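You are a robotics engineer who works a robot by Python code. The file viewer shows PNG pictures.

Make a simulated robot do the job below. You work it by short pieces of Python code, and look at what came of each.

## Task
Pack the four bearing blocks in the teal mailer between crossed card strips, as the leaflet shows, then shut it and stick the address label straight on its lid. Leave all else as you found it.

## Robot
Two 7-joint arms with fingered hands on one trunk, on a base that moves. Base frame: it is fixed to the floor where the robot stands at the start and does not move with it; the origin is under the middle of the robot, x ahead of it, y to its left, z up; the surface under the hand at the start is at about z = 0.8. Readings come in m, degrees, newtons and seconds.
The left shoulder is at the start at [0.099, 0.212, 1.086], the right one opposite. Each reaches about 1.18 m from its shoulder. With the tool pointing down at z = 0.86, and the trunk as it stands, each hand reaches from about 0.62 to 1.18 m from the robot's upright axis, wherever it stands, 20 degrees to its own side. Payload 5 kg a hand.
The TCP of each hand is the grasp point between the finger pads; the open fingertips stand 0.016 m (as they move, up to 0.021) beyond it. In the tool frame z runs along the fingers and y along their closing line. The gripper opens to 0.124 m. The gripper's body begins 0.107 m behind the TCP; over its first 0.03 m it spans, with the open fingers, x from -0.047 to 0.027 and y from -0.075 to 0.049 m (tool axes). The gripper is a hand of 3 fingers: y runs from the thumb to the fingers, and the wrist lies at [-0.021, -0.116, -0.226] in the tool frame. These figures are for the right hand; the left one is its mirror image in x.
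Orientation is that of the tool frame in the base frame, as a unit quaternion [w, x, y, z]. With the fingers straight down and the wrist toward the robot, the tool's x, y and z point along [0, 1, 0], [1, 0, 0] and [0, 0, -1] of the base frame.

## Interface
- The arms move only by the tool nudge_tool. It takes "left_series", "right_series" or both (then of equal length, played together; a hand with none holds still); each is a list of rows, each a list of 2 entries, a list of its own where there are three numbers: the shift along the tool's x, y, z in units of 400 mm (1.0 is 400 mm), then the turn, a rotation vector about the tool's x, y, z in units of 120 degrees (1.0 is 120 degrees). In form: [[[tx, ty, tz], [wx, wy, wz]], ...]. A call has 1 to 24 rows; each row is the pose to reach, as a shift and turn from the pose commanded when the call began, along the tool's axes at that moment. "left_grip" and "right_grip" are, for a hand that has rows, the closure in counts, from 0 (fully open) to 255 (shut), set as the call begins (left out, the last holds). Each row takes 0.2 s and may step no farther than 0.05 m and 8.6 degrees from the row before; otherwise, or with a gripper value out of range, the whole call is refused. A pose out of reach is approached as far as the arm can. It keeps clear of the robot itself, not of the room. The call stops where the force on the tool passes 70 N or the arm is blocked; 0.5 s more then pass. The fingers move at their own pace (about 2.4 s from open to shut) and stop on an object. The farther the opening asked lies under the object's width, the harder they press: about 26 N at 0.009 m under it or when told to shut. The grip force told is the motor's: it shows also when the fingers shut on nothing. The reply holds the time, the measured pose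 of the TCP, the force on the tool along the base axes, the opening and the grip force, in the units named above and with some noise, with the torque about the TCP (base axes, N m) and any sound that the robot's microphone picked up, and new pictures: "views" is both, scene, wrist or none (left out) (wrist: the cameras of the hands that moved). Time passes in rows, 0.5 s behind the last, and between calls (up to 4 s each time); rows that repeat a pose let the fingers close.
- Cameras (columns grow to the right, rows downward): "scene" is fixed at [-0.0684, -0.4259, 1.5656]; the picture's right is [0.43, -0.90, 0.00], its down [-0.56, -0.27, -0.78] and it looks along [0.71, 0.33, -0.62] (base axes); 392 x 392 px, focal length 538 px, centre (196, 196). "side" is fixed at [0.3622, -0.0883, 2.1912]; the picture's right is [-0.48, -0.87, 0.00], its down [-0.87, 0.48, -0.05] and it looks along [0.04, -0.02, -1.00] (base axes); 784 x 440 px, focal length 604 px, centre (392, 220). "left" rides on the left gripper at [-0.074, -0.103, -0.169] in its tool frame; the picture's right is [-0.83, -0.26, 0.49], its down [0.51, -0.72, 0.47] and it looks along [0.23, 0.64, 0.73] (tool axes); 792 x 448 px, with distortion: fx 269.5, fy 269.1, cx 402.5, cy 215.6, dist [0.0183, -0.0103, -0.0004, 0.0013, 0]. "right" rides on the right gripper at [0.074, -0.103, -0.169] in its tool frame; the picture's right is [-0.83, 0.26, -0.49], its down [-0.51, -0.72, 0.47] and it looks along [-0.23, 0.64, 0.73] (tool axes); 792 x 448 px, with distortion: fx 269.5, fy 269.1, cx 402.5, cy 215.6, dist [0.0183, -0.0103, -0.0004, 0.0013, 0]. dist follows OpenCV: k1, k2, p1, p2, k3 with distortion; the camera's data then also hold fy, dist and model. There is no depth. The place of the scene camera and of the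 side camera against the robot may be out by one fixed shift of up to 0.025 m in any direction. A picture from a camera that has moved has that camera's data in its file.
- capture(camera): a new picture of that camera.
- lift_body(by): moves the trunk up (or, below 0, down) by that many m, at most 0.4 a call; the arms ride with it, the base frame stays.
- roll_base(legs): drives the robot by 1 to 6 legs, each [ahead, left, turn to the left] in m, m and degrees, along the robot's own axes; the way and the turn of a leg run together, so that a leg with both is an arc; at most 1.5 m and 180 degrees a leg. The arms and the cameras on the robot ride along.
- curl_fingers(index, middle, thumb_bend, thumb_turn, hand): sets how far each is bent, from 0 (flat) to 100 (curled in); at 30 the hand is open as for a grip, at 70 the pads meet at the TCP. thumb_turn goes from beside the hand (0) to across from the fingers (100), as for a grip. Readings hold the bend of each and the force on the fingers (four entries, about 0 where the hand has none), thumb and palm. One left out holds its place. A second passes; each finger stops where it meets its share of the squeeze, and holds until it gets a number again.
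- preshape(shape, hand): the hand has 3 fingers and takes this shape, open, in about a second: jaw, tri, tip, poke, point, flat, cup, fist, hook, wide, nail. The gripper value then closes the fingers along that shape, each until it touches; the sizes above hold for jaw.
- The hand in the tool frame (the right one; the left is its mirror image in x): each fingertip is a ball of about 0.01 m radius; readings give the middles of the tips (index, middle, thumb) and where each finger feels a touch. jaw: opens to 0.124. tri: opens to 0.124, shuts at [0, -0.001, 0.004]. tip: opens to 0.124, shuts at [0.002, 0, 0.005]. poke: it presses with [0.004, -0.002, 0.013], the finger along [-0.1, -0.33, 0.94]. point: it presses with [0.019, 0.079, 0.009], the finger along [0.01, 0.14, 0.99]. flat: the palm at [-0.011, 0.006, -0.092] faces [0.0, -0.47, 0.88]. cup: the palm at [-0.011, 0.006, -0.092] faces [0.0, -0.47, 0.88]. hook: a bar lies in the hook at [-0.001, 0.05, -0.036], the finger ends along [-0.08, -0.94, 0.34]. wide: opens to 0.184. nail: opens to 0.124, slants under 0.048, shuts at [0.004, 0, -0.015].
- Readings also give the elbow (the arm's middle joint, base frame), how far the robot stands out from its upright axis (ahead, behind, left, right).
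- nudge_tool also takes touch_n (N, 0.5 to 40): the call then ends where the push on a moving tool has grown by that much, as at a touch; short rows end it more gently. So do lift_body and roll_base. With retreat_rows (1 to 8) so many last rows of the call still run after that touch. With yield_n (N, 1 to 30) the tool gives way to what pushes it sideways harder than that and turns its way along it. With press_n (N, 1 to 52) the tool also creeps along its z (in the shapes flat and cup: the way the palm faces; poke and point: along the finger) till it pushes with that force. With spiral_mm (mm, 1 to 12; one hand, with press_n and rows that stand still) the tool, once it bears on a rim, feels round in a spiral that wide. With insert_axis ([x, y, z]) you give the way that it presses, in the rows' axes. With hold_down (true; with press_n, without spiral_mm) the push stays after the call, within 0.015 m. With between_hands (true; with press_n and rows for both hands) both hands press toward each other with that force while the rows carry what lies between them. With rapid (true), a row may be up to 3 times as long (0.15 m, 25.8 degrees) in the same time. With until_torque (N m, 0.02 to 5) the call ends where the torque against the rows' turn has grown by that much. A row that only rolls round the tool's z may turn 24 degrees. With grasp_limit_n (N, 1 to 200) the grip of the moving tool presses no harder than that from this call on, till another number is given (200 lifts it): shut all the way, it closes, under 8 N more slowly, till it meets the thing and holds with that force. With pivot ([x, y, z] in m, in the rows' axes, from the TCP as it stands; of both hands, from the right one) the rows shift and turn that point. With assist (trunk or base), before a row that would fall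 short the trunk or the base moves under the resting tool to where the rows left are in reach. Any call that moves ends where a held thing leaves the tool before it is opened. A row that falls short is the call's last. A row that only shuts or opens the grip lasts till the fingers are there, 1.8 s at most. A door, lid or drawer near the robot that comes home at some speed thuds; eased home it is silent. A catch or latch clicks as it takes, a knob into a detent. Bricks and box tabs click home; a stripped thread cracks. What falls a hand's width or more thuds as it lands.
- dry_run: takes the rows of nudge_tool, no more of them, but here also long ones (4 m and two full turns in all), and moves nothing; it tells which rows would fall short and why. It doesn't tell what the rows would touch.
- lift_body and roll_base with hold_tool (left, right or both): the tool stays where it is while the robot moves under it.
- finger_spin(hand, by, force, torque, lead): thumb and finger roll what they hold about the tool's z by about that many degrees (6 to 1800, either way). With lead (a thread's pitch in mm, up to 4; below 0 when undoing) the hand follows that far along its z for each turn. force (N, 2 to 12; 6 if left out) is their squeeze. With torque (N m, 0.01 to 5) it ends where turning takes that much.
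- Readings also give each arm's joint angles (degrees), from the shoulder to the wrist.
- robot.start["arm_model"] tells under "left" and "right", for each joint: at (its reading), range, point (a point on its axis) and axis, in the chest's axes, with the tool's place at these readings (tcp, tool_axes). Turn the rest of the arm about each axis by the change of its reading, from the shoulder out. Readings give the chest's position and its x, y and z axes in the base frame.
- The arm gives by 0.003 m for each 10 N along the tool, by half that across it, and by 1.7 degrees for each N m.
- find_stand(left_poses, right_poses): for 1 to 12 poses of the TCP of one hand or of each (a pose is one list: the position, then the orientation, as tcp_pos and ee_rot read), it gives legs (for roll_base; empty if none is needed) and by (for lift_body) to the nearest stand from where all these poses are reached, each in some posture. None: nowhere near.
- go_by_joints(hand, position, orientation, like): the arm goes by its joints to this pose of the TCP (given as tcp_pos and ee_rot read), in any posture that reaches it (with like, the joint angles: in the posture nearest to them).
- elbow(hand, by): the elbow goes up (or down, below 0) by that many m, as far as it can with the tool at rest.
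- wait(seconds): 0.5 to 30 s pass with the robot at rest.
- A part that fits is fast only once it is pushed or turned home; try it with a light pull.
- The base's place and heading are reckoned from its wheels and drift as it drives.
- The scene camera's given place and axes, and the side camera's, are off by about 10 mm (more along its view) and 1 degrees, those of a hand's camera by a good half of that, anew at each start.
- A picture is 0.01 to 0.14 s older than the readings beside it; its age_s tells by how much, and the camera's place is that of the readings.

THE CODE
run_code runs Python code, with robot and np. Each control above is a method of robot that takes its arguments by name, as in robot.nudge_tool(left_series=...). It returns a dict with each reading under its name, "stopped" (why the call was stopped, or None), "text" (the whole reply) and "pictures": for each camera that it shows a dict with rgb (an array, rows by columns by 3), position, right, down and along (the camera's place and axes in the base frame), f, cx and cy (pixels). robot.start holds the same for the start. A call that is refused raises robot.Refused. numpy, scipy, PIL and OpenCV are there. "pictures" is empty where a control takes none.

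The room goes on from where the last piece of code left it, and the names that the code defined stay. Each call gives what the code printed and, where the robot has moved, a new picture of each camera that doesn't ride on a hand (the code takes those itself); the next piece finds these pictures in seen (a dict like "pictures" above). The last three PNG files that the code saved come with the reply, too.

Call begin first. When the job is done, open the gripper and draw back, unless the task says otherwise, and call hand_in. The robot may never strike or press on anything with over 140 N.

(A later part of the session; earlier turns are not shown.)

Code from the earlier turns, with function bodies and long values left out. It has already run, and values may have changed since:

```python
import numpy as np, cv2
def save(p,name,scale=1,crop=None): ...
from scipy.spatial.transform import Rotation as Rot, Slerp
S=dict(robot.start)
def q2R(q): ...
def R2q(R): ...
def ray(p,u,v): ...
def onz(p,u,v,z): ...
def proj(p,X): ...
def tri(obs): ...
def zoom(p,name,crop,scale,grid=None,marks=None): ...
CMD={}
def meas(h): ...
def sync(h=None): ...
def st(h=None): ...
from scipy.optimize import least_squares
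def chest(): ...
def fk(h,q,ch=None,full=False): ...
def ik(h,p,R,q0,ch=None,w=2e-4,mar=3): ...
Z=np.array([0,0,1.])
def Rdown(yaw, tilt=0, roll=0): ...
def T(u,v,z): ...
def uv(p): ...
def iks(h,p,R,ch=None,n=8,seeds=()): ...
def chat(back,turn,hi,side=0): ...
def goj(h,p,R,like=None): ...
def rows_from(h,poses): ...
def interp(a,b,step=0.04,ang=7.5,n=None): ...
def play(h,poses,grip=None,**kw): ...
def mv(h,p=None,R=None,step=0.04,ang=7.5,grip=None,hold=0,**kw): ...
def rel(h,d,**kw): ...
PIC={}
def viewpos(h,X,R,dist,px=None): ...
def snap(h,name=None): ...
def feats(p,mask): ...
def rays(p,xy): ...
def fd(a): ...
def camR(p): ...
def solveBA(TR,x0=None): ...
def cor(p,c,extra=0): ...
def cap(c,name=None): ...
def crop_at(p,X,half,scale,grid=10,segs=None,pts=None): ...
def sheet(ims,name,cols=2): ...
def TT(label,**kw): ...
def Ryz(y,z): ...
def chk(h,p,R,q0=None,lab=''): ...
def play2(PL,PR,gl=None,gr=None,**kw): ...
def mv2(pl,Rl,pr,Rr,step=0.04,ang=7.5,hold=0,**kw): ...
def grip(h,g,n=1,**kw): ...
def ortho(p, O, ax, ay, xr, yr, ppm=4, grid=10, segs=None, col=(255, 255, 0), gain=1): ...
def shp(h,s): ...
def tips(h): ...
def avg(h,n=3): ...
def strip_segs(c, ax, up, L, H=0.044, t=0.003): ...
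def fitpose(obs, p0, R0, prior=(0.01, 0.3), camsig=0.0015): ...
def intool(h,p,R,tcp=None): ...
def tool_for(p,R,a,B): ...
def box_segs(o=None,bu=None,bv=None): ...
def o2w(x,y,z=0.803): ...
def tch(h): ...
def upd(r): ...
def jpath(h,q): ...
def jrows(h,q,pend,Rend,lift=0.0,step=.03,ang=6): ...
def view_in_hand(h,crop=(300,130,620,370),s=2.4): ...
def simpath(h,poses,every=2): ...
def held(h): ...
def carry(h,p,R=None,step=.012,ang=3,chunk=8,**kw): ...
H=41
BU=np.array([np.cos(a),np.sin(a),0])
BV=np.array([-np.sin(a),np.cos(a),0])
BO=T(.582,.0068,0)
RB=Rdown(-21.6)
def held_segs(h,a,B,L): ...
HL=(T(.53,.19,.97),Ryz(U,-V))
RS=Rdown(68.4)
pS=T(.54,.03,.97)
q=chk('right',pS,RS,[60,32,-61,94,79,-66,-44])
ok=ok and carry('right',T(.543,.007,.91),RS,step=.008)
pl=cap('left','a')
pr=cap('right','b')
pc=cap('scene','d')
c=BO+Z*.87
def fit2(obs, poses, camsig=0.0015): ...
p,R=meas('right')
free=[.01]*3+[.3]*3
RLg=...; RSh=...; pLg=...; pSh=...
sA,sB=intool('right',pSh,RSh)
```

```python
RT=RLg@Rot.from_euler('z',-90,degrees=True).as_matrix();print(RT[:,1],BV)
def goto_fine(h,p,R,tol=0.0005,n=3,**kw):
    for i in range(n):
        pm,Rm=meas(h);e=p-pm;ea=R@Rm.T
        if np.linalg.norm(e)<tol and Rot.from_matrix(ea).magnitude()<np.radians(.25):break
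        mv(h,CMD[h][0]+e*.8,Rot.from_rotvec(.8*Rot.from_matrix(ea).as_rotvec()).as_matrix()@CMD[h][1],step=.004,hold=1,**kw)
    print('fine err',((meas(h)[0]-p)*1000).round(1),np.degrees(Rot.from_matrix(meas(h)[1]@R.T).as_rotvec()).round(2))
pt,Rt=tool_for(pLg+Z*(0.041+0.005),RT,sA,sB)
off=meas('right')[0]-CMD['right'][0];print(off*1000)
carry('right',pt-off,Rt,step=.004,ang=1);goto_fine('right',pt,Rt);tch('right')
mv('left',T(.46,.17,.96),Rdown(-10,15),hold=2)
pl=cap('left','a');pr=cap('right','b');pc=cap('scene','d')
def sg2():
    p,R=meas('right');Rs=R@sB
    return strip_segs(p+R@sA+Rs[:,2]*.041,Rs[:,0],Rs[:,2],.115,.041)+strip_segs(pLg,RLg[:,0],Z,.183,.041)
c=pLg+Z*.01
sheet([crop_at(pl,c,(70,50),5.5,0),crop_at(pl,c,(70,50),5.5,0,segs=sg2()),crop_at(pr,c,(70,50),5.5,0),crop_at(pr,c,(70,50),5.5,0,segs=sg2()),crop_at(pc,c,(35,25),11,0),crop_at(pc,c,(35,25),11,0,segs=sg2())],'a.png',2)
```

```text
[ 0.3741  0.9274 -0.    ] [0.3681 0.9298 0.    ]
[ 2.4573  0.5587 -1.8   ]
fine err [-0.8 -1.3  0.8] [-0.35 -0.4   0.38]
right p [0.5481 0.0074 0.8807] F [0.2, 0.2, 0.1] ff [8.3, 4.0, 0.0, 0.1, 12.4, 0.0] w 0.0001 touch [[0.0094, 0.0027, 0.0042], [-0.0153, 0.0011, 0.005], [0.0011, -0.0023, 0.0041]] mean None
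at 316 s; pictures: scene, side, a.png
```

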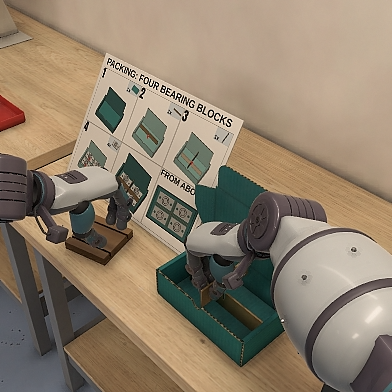

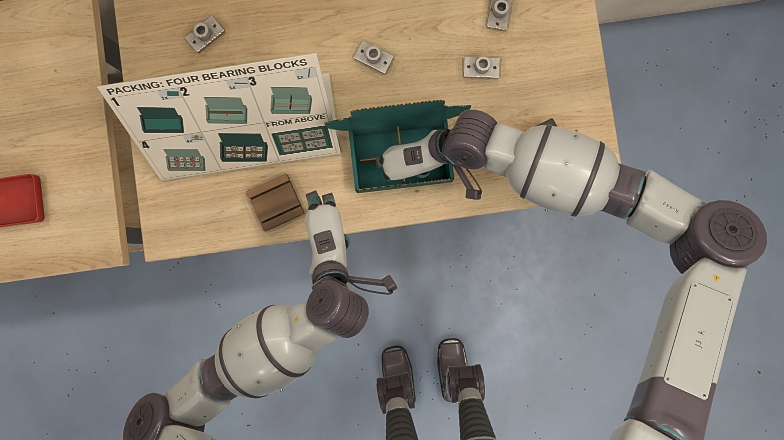

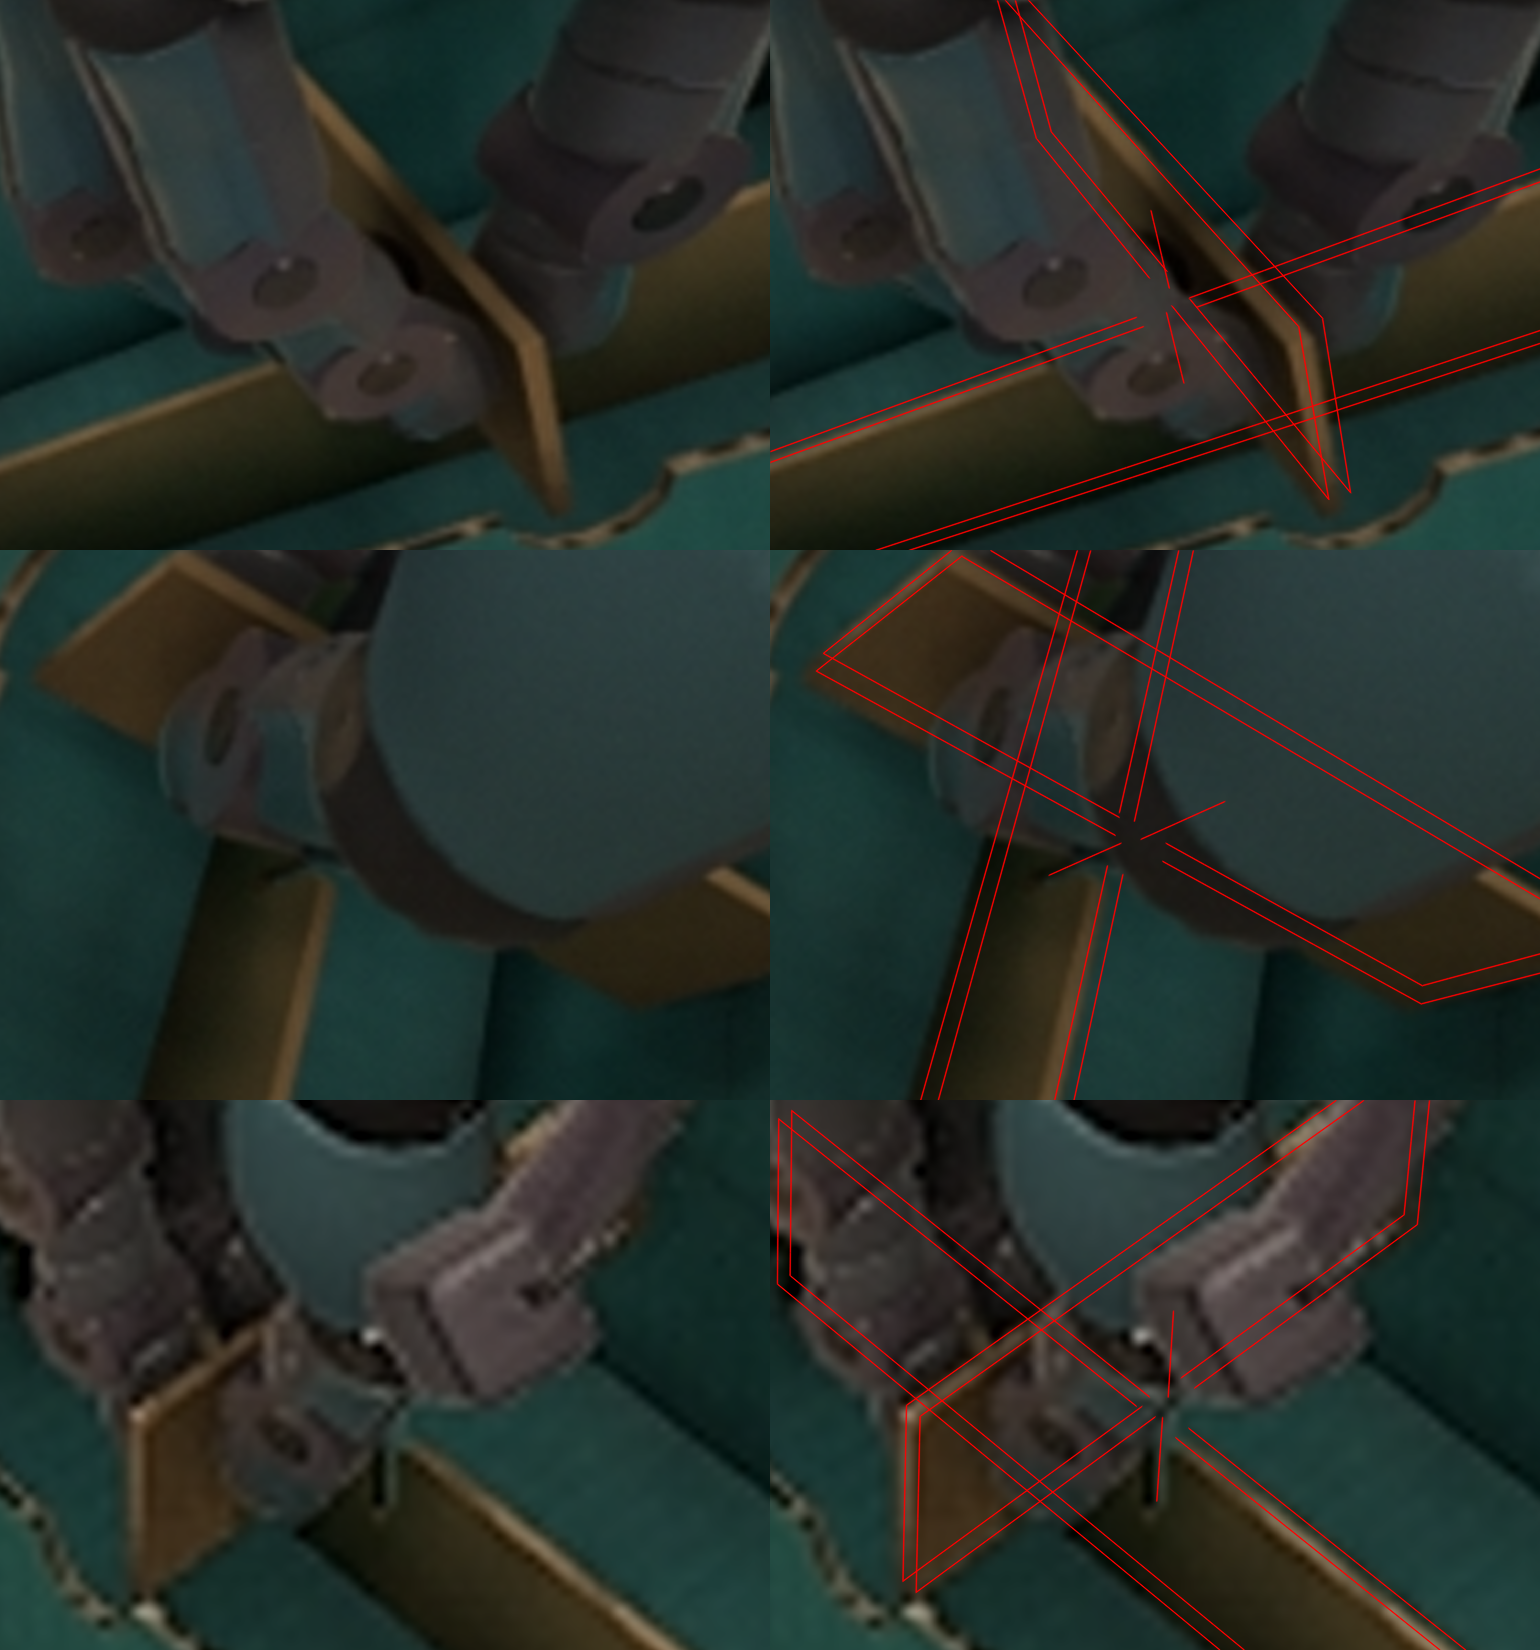

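```python
def gam(im,g=1.8): return (255*(im/255.)**(1/g)).astype(np.uint8)
sheet([gam(crop_at(PIC['b'],c+BU*.008,(95,70),8,10))],'a.png',1)
sheet([gam(crop_at(PIC['a'],c,(130,80),6,10))],'b.png',1)
sheet([gam(crop_at(PIC['d'],c,(50,45),12,10),1.4)],'c.png',1)
```

```text
at 316 s; pictures: a.png, b.png, c.png
```

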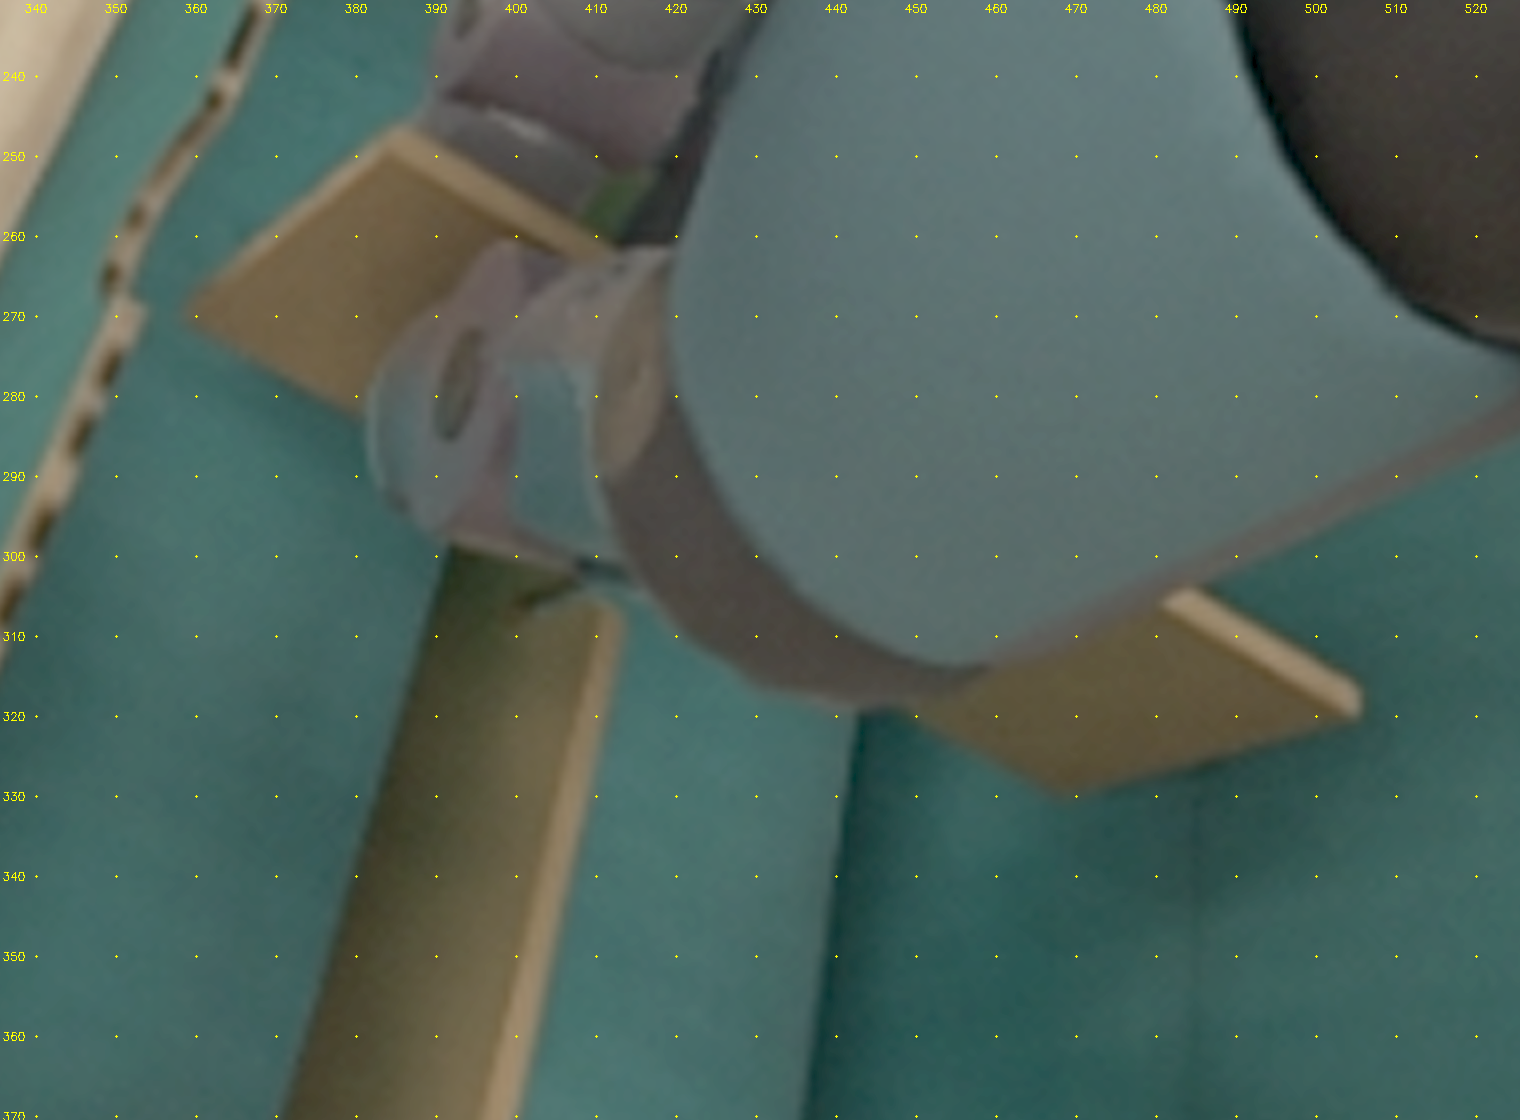

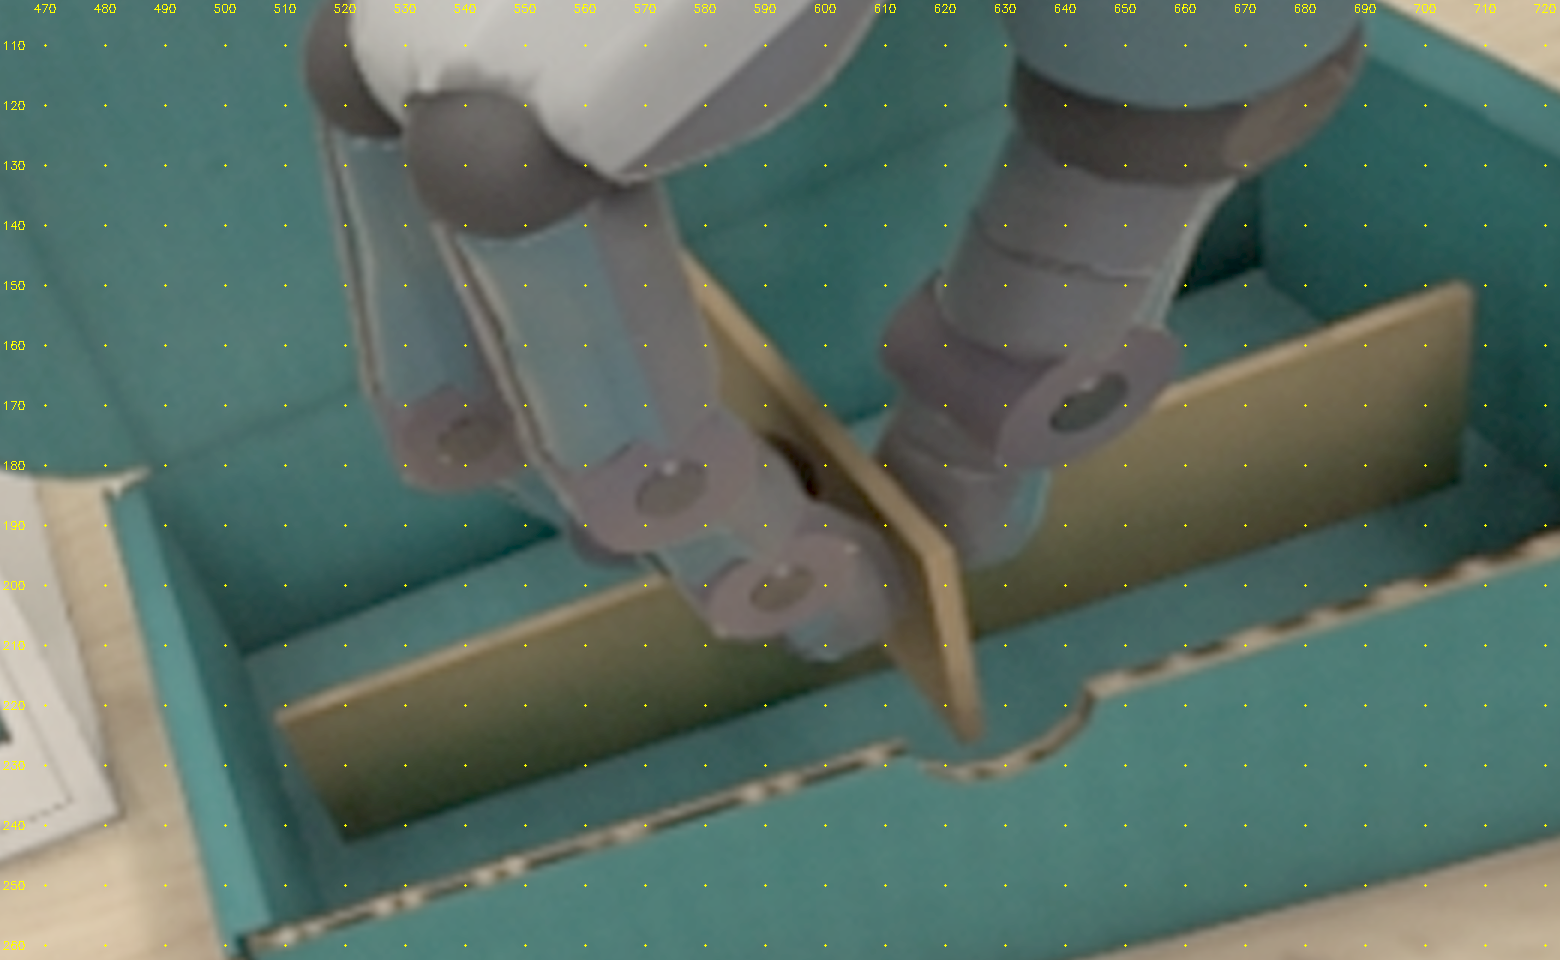

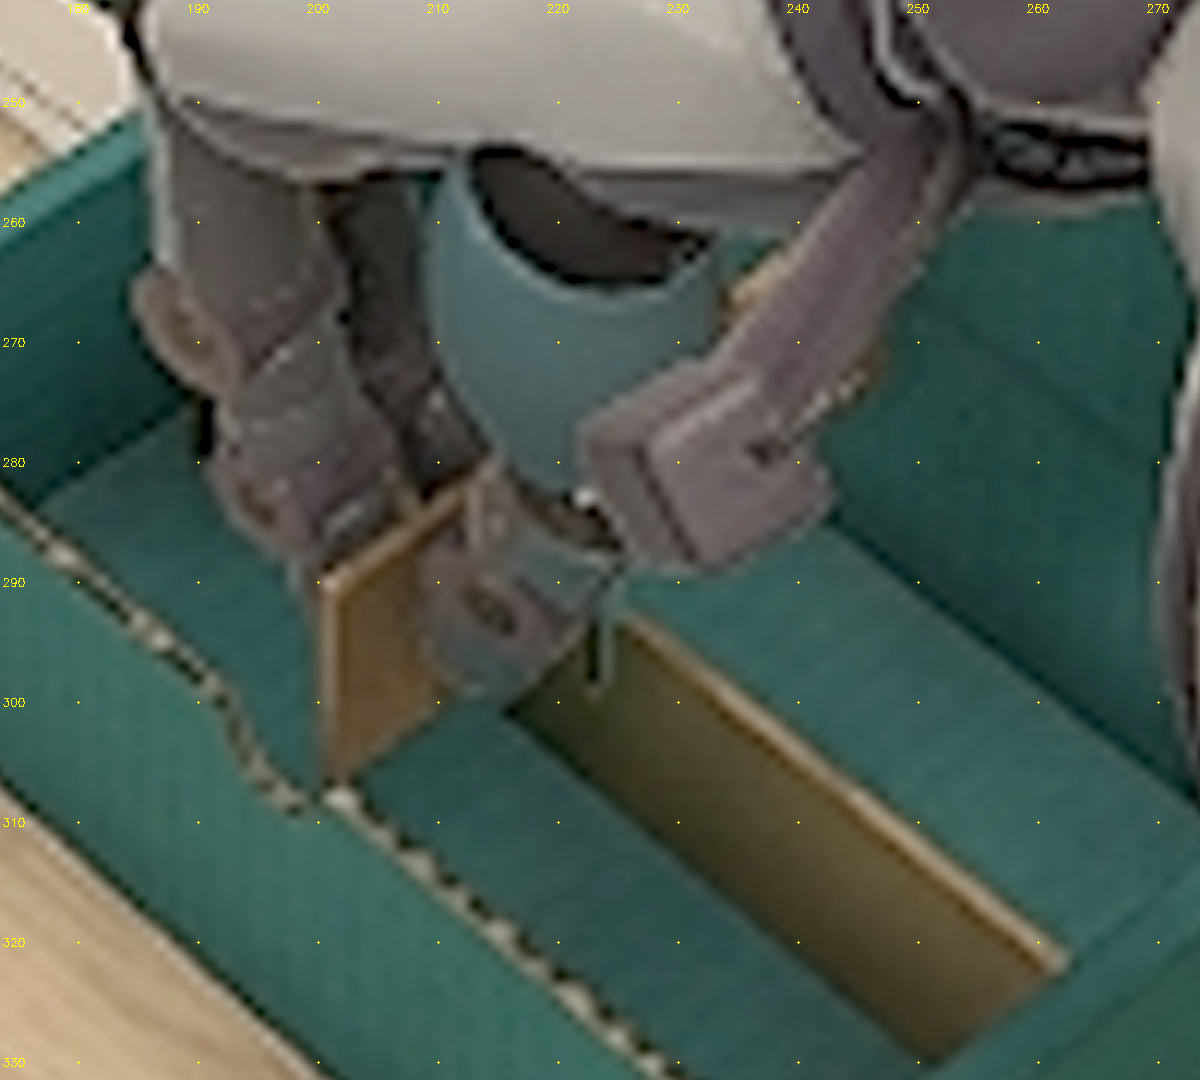

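```python
p,R=meas('right')
shortR=[(0,(57.5,1.5,0),(385.5,246)),(0,(57.5,-1.5,0),(384,249.7)),(0,(57.5,-1.5,H),(358,270)),(0,(-57.5,-1.5,0),(505.6,320.4)),(0,(-57.5,1.5,0),(505.7,316.8)),(0,(-57.5,-1.5,H),(468.2,330.3))]
(pSh,RSh),(pLg2,RLg2)=fit2([(PIC['b'],shortR+[(1,(-4.5,1.5,0),(413.5,307.3)),(1,(-4.5,-1.5,0),(410,306)),(1,(0,-1.5,20.5),(400,306.3))]),
 (PIC['a'],[(0,(57.5,1.5,0),(616.3,194.7)),(0,(57.5,-1.5,0),(620.7,193.3)),(0,(57.5,1.5,H),(622.3,226.7)),(0,(57.5,-1.5,H),(626.5,225.5)),
   (1,(91.5,1.5,0),(508,221.3)),(1,(-91.5,-1.5,0),(708.3,151.7)),(1,(-91.5,1.5,0),(705.5,149)),(1,(91.5,-1.5,H),(520.3,243)),(1,(-91.5,-1.5,H),(706,182.5))]),
 (PIC['d'],[(0,(57.5,-1.5,0),(201.7,290.2)),(0,(57.5,-1.5,H),(201.5,307.8)),(0,(-57.5,-1.5,H),(247.3,275)),
   (1,(-91.5,1.5,0),(262.7,321.3)),(1,(-4.5,0,0),(225.5,293)),(1,(0,-1.5,20.5),(223.3,299.5)),(1,(91.5,-1.5,H),(189.7,279.5))])],
 [(p+R@sA,R@sB,free),(pLg,RLg,[.01]*3+[.002,.002,.02])])
d=RLg2.T@(pSh+RSh[:,2]*.041-pLg2);print('mouth offset (v,u,down) mm',d*1000,'top',RLg2.T@(pSh-pLg2)*1000,np.degrees(Rot.from_matrix((RLg2@Rot.from_euler('z',-90,degrees=True).as_matrix()).T@RSh).as_rotvec()));print(uv(pLg2))
```

```text
res [ 0.1 -0.2  0.4 -0.4  0.2  0.  -0.3  0.2 -0.5  0.2 -0.  -0.   0.2  0.   0.9 -0.3 -0.9  0.4  0.2  0.5  0.1  0.4  0.2 -0.6 -0.1 -0.6  0.3 -0.  -0.2 -0.6  0.1
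  0.5 -0.5  0.1  0.1  0.2  0.2  1.1  0.1 -0.5 -0.2 -1.1  0.2  0.6  0.4 -0.  -0.3  0.1 -0.5 -0.2] shifts [ 1.3  2.8 -0.1  0.6  0.7  0.1]
mouth offset (v,u,down) mm [ 0.1068  0.7292 -4.4857] top [  0.2339   0.5149 -45.4849] [ 0.1796 -0.2984 -0.7251]
[0.5807 0.0043 0.8482]
at 316 s; pictures: none, as the robot has not moved
```

```python
ims=[]
for dz in(0.018,0.014):
    r=rel('right',-Z*dz-(BU*0.0005 if dz==.018 else 0),step=.0015,touch_n=2.5,hold=2);tch('right')
    pl=cap('left');pr=cap('right');ims+=[gam(crop_at(pl,c,(125,80),3,0)),gam(crop_at(pr,c,(125,80),3,0))]
    if r['stopped']:break
sheet(ims,'a.png')
```

```text
right p [0.5472 0.0081 0.8629] F [0.1, 0.4, 0.7] ff [8.4, 4.0, 0.1, 0.0, 12.3, 0.1] w 0.0001 touch [[0.0089, 0.0003, 0.0043], [-0.0151, 0.0014, 0.0032], [0.0013, -0.0018, 0.0041]] mean [0.1, -0.23, -0.31]
right p [0.5465 0.0058 0.8478] F [-0.6, 0.5, -0.4] ff [8.5, 4.0, 0.0, 0.0, 12.4, 0.0] w 0.0001 touch [[0.0095, 0.0, 0.0047], [-0.0152, 0.001, 0.0035], [0.0009, -0.0017, 0.0045]] mean [-0.18, 0.04, 0.2]
at 322 s; pictures: scene, side, a.png
```

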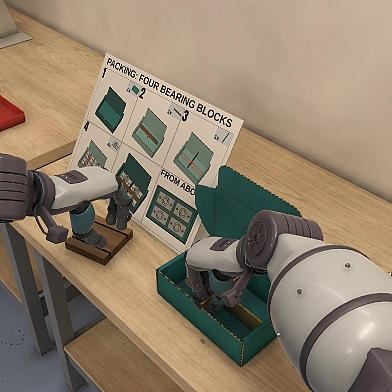

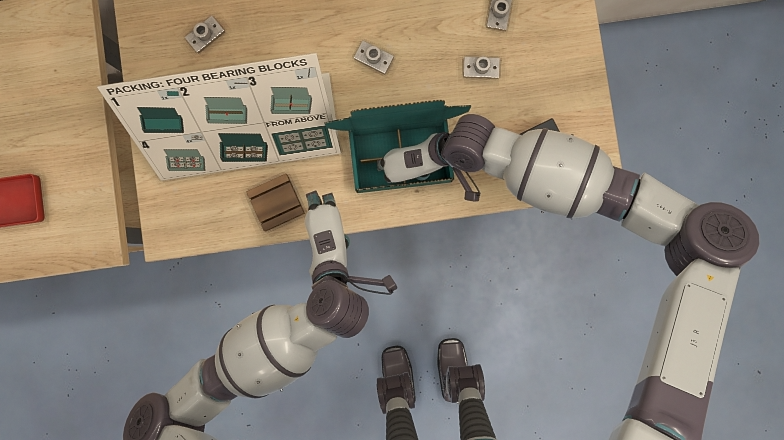

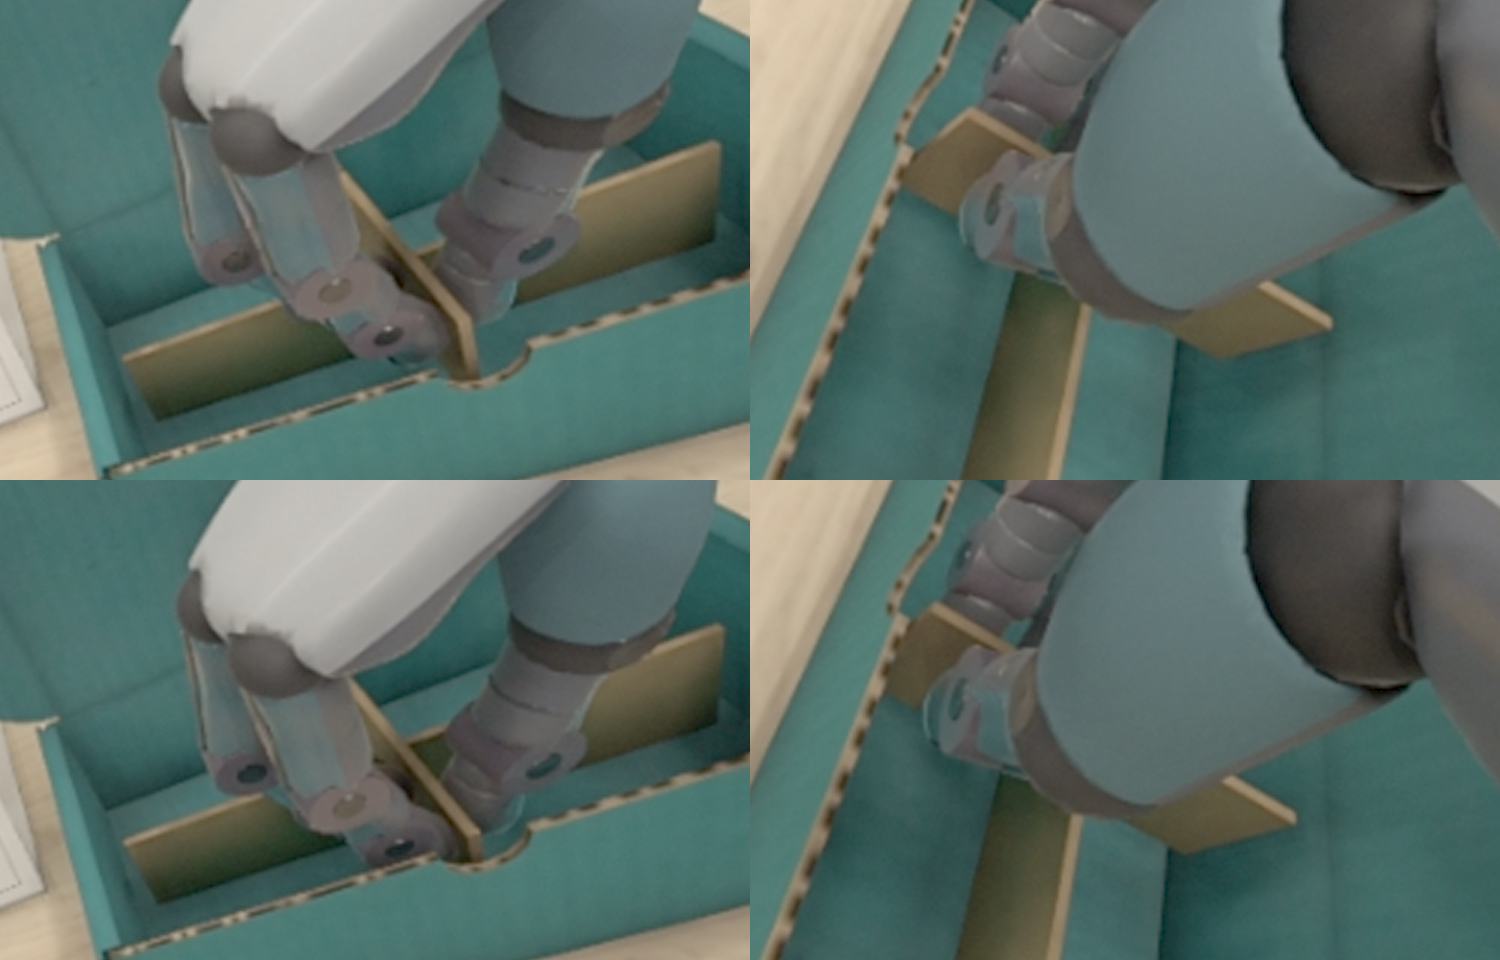

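```python
r=rel('right',-Z*0.017,step=.001,touch_n=3.5);tch('right');play('right',[CMD['right']]*3);tch('right')
pl=cap('left');pr=cap('right');sheet([gam(crop_at(pl,c,(125,80),3,0)),gam(crop_at(pr,c,(125,80),3,0))],'a.png')
```

```text
!! right stopped: stopped in row 18 (right hand): the force on the tool changed by as much as was asked; the commanded pose now lies on the row's line, as far along as the tool got err 0.0037 0.7
right p [0.5479 0.0076 0.8333] F [0.1, 0.6, 0.8] ff [8.3, 4.7, 0.0, 0.1, 13.1, 0.0] w 0.0007 touch [[0.0075, 0.0012, 0.0043], [-0.0152, 0.0003, 0.0036], [-0.0001, -0.0025, 0.0041]] mean None
right p [0.5478 0.0076 0.8333] F [-0.6, -0.1, 0.5] ff [8.2, 4.2, 0.1, 0.1, 12.4, 0.0] w 0.0003 touch [[0.0076, 0.0012, 0.0042], [-0.0153, 0.0004, 0.0033], [-0.0002, -0.0021, 0.0041]] mean [0.06, 0.07, 0.82]
at 327 s; pictures: scene, side, a.png
```

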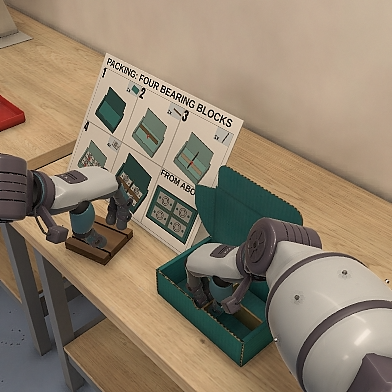

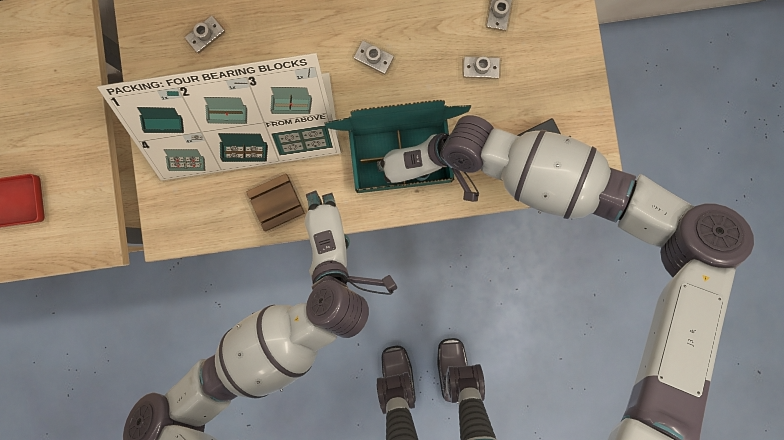

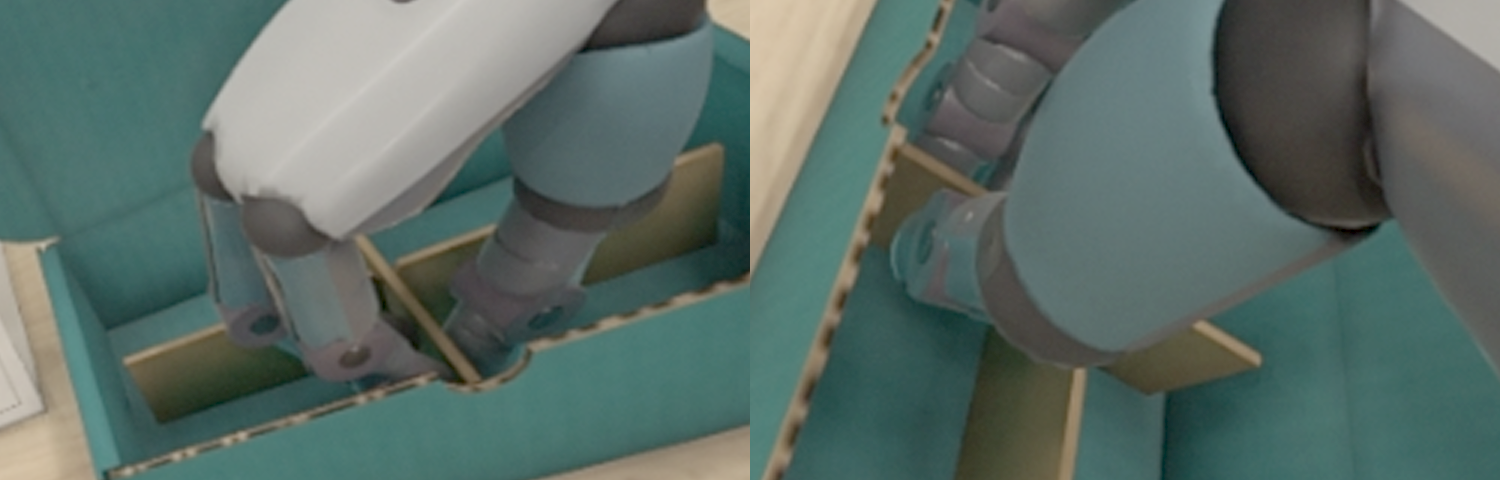

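```python
grip('right',255,3,grasp_limit_n=3);grip('right',222,3)
rel('right',Z*0.04,step=.005);rel('right',Z*0.08-BU*0.015,step=.02)
mv('right',T(.53,-.16,1.0),Rdown(20,0),hold=2)
mv('left',T(.52,.14,.99),Rdown(-21,0),hold=2)
pl=cap('left','a');pr=cap('right','b');ps=cap('side','c');pc=cap('scene','d')
sheet([ortho(PIC[n],BO+Z*.847,-BV,BU,(-120,120),(-80,80),3.2,gain=1.5) for n in 'abcd'],'b.png')
```

```text
right grip 255 w 0.0001 gf 3.4 tips [[0.0081, 0.0091, 0.0049], [-0.0157, 0.0096, 0.0054], [0.0, -0.0105, 0.0039]] ff [2.4, 1.7, 0.0, 0.0, 4.3, 0.0]
right grip 222 w 0.0149 gf 0.1 tips [[0.0079, 0.0189, 0.0045], [-0.0166, 0.0181, 0.005], [0.0002, -0.0188, 0.0044]] ff [0.0, 0.0, 0.0, 0.1, 0.0, 0.1]
at 336 s; pictures: scene, side, b.png
```

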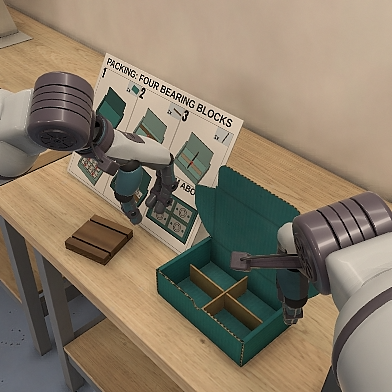

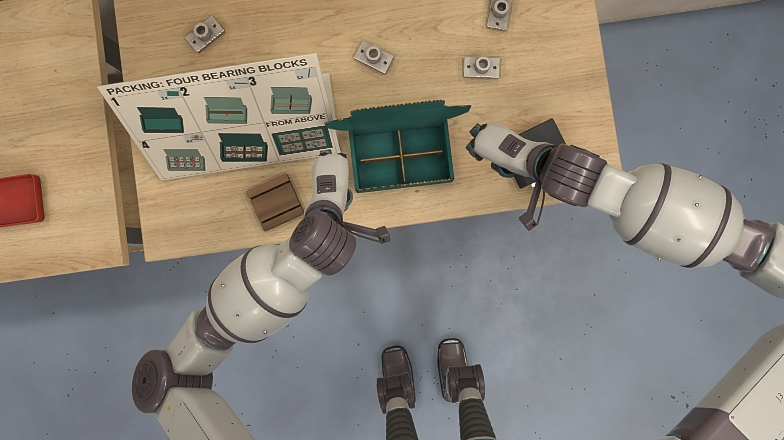

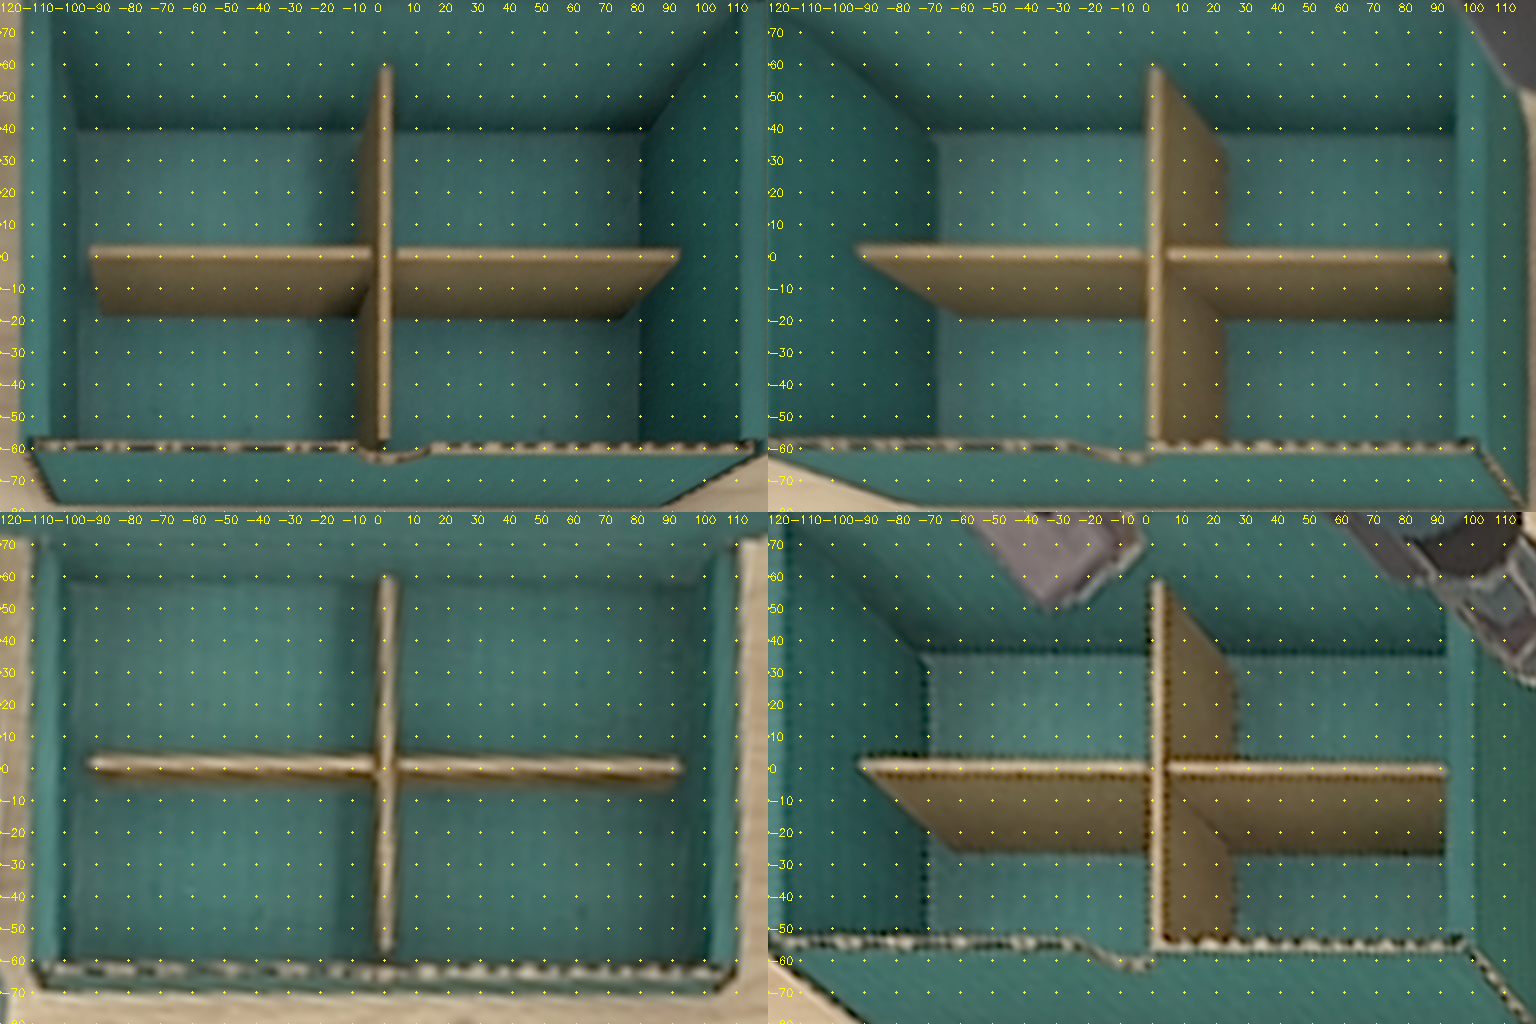

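```python
from scipy.spatial import cKDTree
def quad(a,b,c,d,s=0.008):
    a,b,c,d=map(np.array,(a,b,c,d));n=int(np.linalg.norm(b-a)/s)+2;m=int(np.linalg.norm(d-a)/s)+2
    x,y=[g.reshape(-1,1) for g in np.meshgrid(np.linspace(0,1,n),np.linspace(0,1,m))];return (a*(1-x)+b*x)*(1-y)+(d*(1-x)+c*x)*y
def B3(u,v,z): return BO+BU*u+BV*v+Z*z
OBS={'lid':np.vstack([quad(B3(.065,-.097,.8),B3(.065,.097,.8),B3(.065,.097,1.05),B3(.065,-.097,1.05)),quad(B3(.065,-.151,.88),B3(.065,.151,.88),B3(.065,.151,.985),B3(.065,-.151,.985))]),
 'leaf':quad(T(.61,.145,.8),T(.607,.567,.8),T(.755,.565,1.068),T(.763,.145,1.068)),
 'wall':quad(T(1.085,-.6,.8),T(1.075,1.2,.8),T(1.075,1.2,1.6),T(1.085,-.6,1.6),.02),
 'disp':quad(T(.479,-.255,.876),T(.517,-.368,.876),T(.62,-.333,.876),T(.582,-.22,.876))}
KD={k:cKDTree(v) for k,v in OBS.items()}
def spheres(h,q,ch=None):
    P_,R_,pts,_=fk(h,q,ch,True);w=pts[5];a=pts[4]-w;a/=np.linalg.norm(a);sx=np.array([1 if h=='right' else -1,1,1])
    L=[('wrist',w,.062),('elbow',pts[3],.085)]+[('fore%d'%(d*100),w+a*d,r) for d,r in[(.07,.05),(.14,.075),(.19,.085),(.23,.08),(.30,.05),(.37,.05)]]
    L+=[(n,P_+R_@(np.array(c)*sx),r) for n,c,r in[('flange',(-.021,-.083,-.18),.042),('palm1',(-.008,-.04,-.14),.033),('palm2',(-.004,.025,-.105),.033),('thumb',(.012,-.035,-.095),.022),('cam',(.076,-.108,-.175),.024),('camarm',(.035,-.098,-.18),.018),('pip',(-.005,.05,-.04),.022)]]
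    L+=[('upper%d'%k,pts[1]+(pts[3]-pts[1])*k/4,.07) for k in(2,3)]
    return L
def clear(h,q,ch=None,keys=None):
    L=spheres(h,q,ch);C=np.array([c for _,c,_ in L]);r=np.array([r for *_,r in L]);out={}
    for k in (keys or KD):
        d=KD[k].query(C)[0]-r;i=d.argmin();out[k]=(round(d[i]*1000),L[i][0])
    return out
def chk(h,p,R,q0=None,lab='',ch=None):
    q,e=ik(h,p,R,S[h+'_joint angles'] if q0 is None else q0,ch);pts=fk(h,q,ch,full=True)[2]
    print(lab,h,'e %.4f'%e,q.round(0),'el',uv(pts[3]).round(2),'wr',uv(pts[5]).round(2),{k:v for k,v in clear(h,q,ch).items() if v[0]<90});return q
XO=BO+BU*0.0007-BV*0.0008
print(Rdown(68.4,0,15)[:,2],BU)
for roll in(15,-15):
    chk('right',XO+BU*.027+BV*.0475+Z*.84,Rdown(68.2,0,roll),[85,38,-87,99,92,-50,-35],'backleft %d'%roll)
st()
```

```text
[-0.2406  0.0953 -0.9659] [ 0.9298 -0.3681  0.    ]
backleft 15 right e 0.0000 [ 80.  22. -82.  69. 107. -63. -50.] el [ 0.37 -0.36  1.15] wr [ 0.69 -0.06  1.05] {'lid': (-27, 'palm2'), 'leaf': (27, 'pip')}
backleft -15 right e 0.0000 [ 81.  32. -90.  92.  76. -39. -36.] el [ 0.34 -0.43  1.16] wr [ 0.57 -0.06  1.06] {'lid': (15, 'wrist'), 'leaf': (39, 'pip')}
left p [ 0.5349 -0.0546  0.9901] y [ 0.934 -0.357  0.006] z [ 0.008  0.003 -1.   ] F [0.4, 0.3, -0.2] T [-0.02, -0.04, -0.03] w 0.0246 gf 0.1 
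    q [47.8, 39.3, -40.2, 128.1, 25.4, -95.9, 51.7] elb [0.3487, 0.3988, 1.0319]
right p [ 0.4382 -0.3406  1.0005] y [0.94  0.341 0.   ] z [ 0.  0. -1.] F [0.4, -0.2, 0.3] T [-0.01, -0.01, 0.01] w 0.0149 gf 0.1 
    q [86.6, 61.7, -83.2, 121.2, 63.1, -51.7, 24.2] elb [-0.0298, -0.647, 1.2631]
at 336 s; pictures: none, as the robot has not moved
```

```python
mv('left',T(.50,.30,1.0),Rdown(-30,0))
PIN=np.array([0,-0.0005,0.0045])
def pinch_pose(h,c,yaw,lean=18,tilt=0):
    R=Rdown(yaw,tilt,-lean if h=='right' else lean);return np.array(c)-R@PIN,R
def hv(a): a=np.radians(a);return np.array([np.cos(a),np.sin(a),0])
blk={'C':(T(.7683,-.2045,0),59.4),'D':(T(.8935,-.2624,0),-37.0),'B':(T(.825,.039,0),34.6),'A':(T(.9305,.4217,0),100.2)}
mv('right',T(.56,-.26,1.02),Rdown(40,0));shp('right','tip');grip('right',155,4,grasp_limit_n=200)
c,yaw=blk['C'];pg,Rp=pinch_pose('right',c+Z*.831,yaw)
chk('right',pg,Rp);chk('right',T(.65,-.29,1.0),Rp)
mv('right',T(.68,-.28,0.98),Rp);mv('right',pg+Z*.05,Rp,hold=2);st('right')
def blockview(p,c,yaw,ztop=.839,zpl=.8127,ppm=6):
    y=hv(yaw);x=np.cross(y,Z)
    segs=[((-41,-23),(41,-23)),((41,-23),(41,23)),((41,23),(-41,23)),((-41,23),(-41,-23))]
    cir=[((16.6*np.cos(a),16.6*np.sin(a)),(16.6*np.cos(a+.1),16.6*np.sin(a+.1))) for a in np.arange(0,6.28,.3)]
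    return [ortho(p,c+Z*zpl,y,-x,(-62,62),(-40,40),ppm,segs=segs,gain=1.2),ortho(p,c+Z*ztop,y,-x,(-62,62),(-40,40),ppm,segs=cir,gain=1.2)]
pr=cap('right','b');sheet(blockview(pr,c,yaw)+blockview(PIC['cr11'],c,yaw),'a.png');save(pr,'b.png',1.3)
```

```text
right grip 155 w 0.0481 gf 0.0 tips [[0.0011, 0.0345, 0.0046], [-0.0124, -0.0038, -0.0568], [-0.0006, -0.0358, 0.003]] ff [0.0, 0.0, 0.1, 0.0, 0.0, 0.1]
 right e 0.0000 [ 77.  40. -77.  68.  99. -44. -72.] el [ 0.31 -0.49  1.17] wr [ 0.7  -0.31  1.06] {'lid': (69, 'palm2'), 'disp': (80, 'cam')}
 right e 0.0000 [ 85.  62. -77.  97. 100. -49. -60.] el [ 0.2  -0.62  1.26] wr [ 0.58 -0.4   1.22] {'lid': (87, 'pip')}
right p [ 0.6422 -0.4651  0.8845] y [ 0.511  0.859 -0.   ] z [ 0.262 -0.156 -0.952] F [-0.8, 0.4, -0.3] T [0.02, 0.01, -0.02] w 0.0481 gf 0.1 
    q [81.7, 41.8, -79.5, 72.4, 99.7, -45.2, -67.7] elb [0.1079, -0.5795, 1.1958]
at 345 s; pictures: scene, side, a.png, b.png
```

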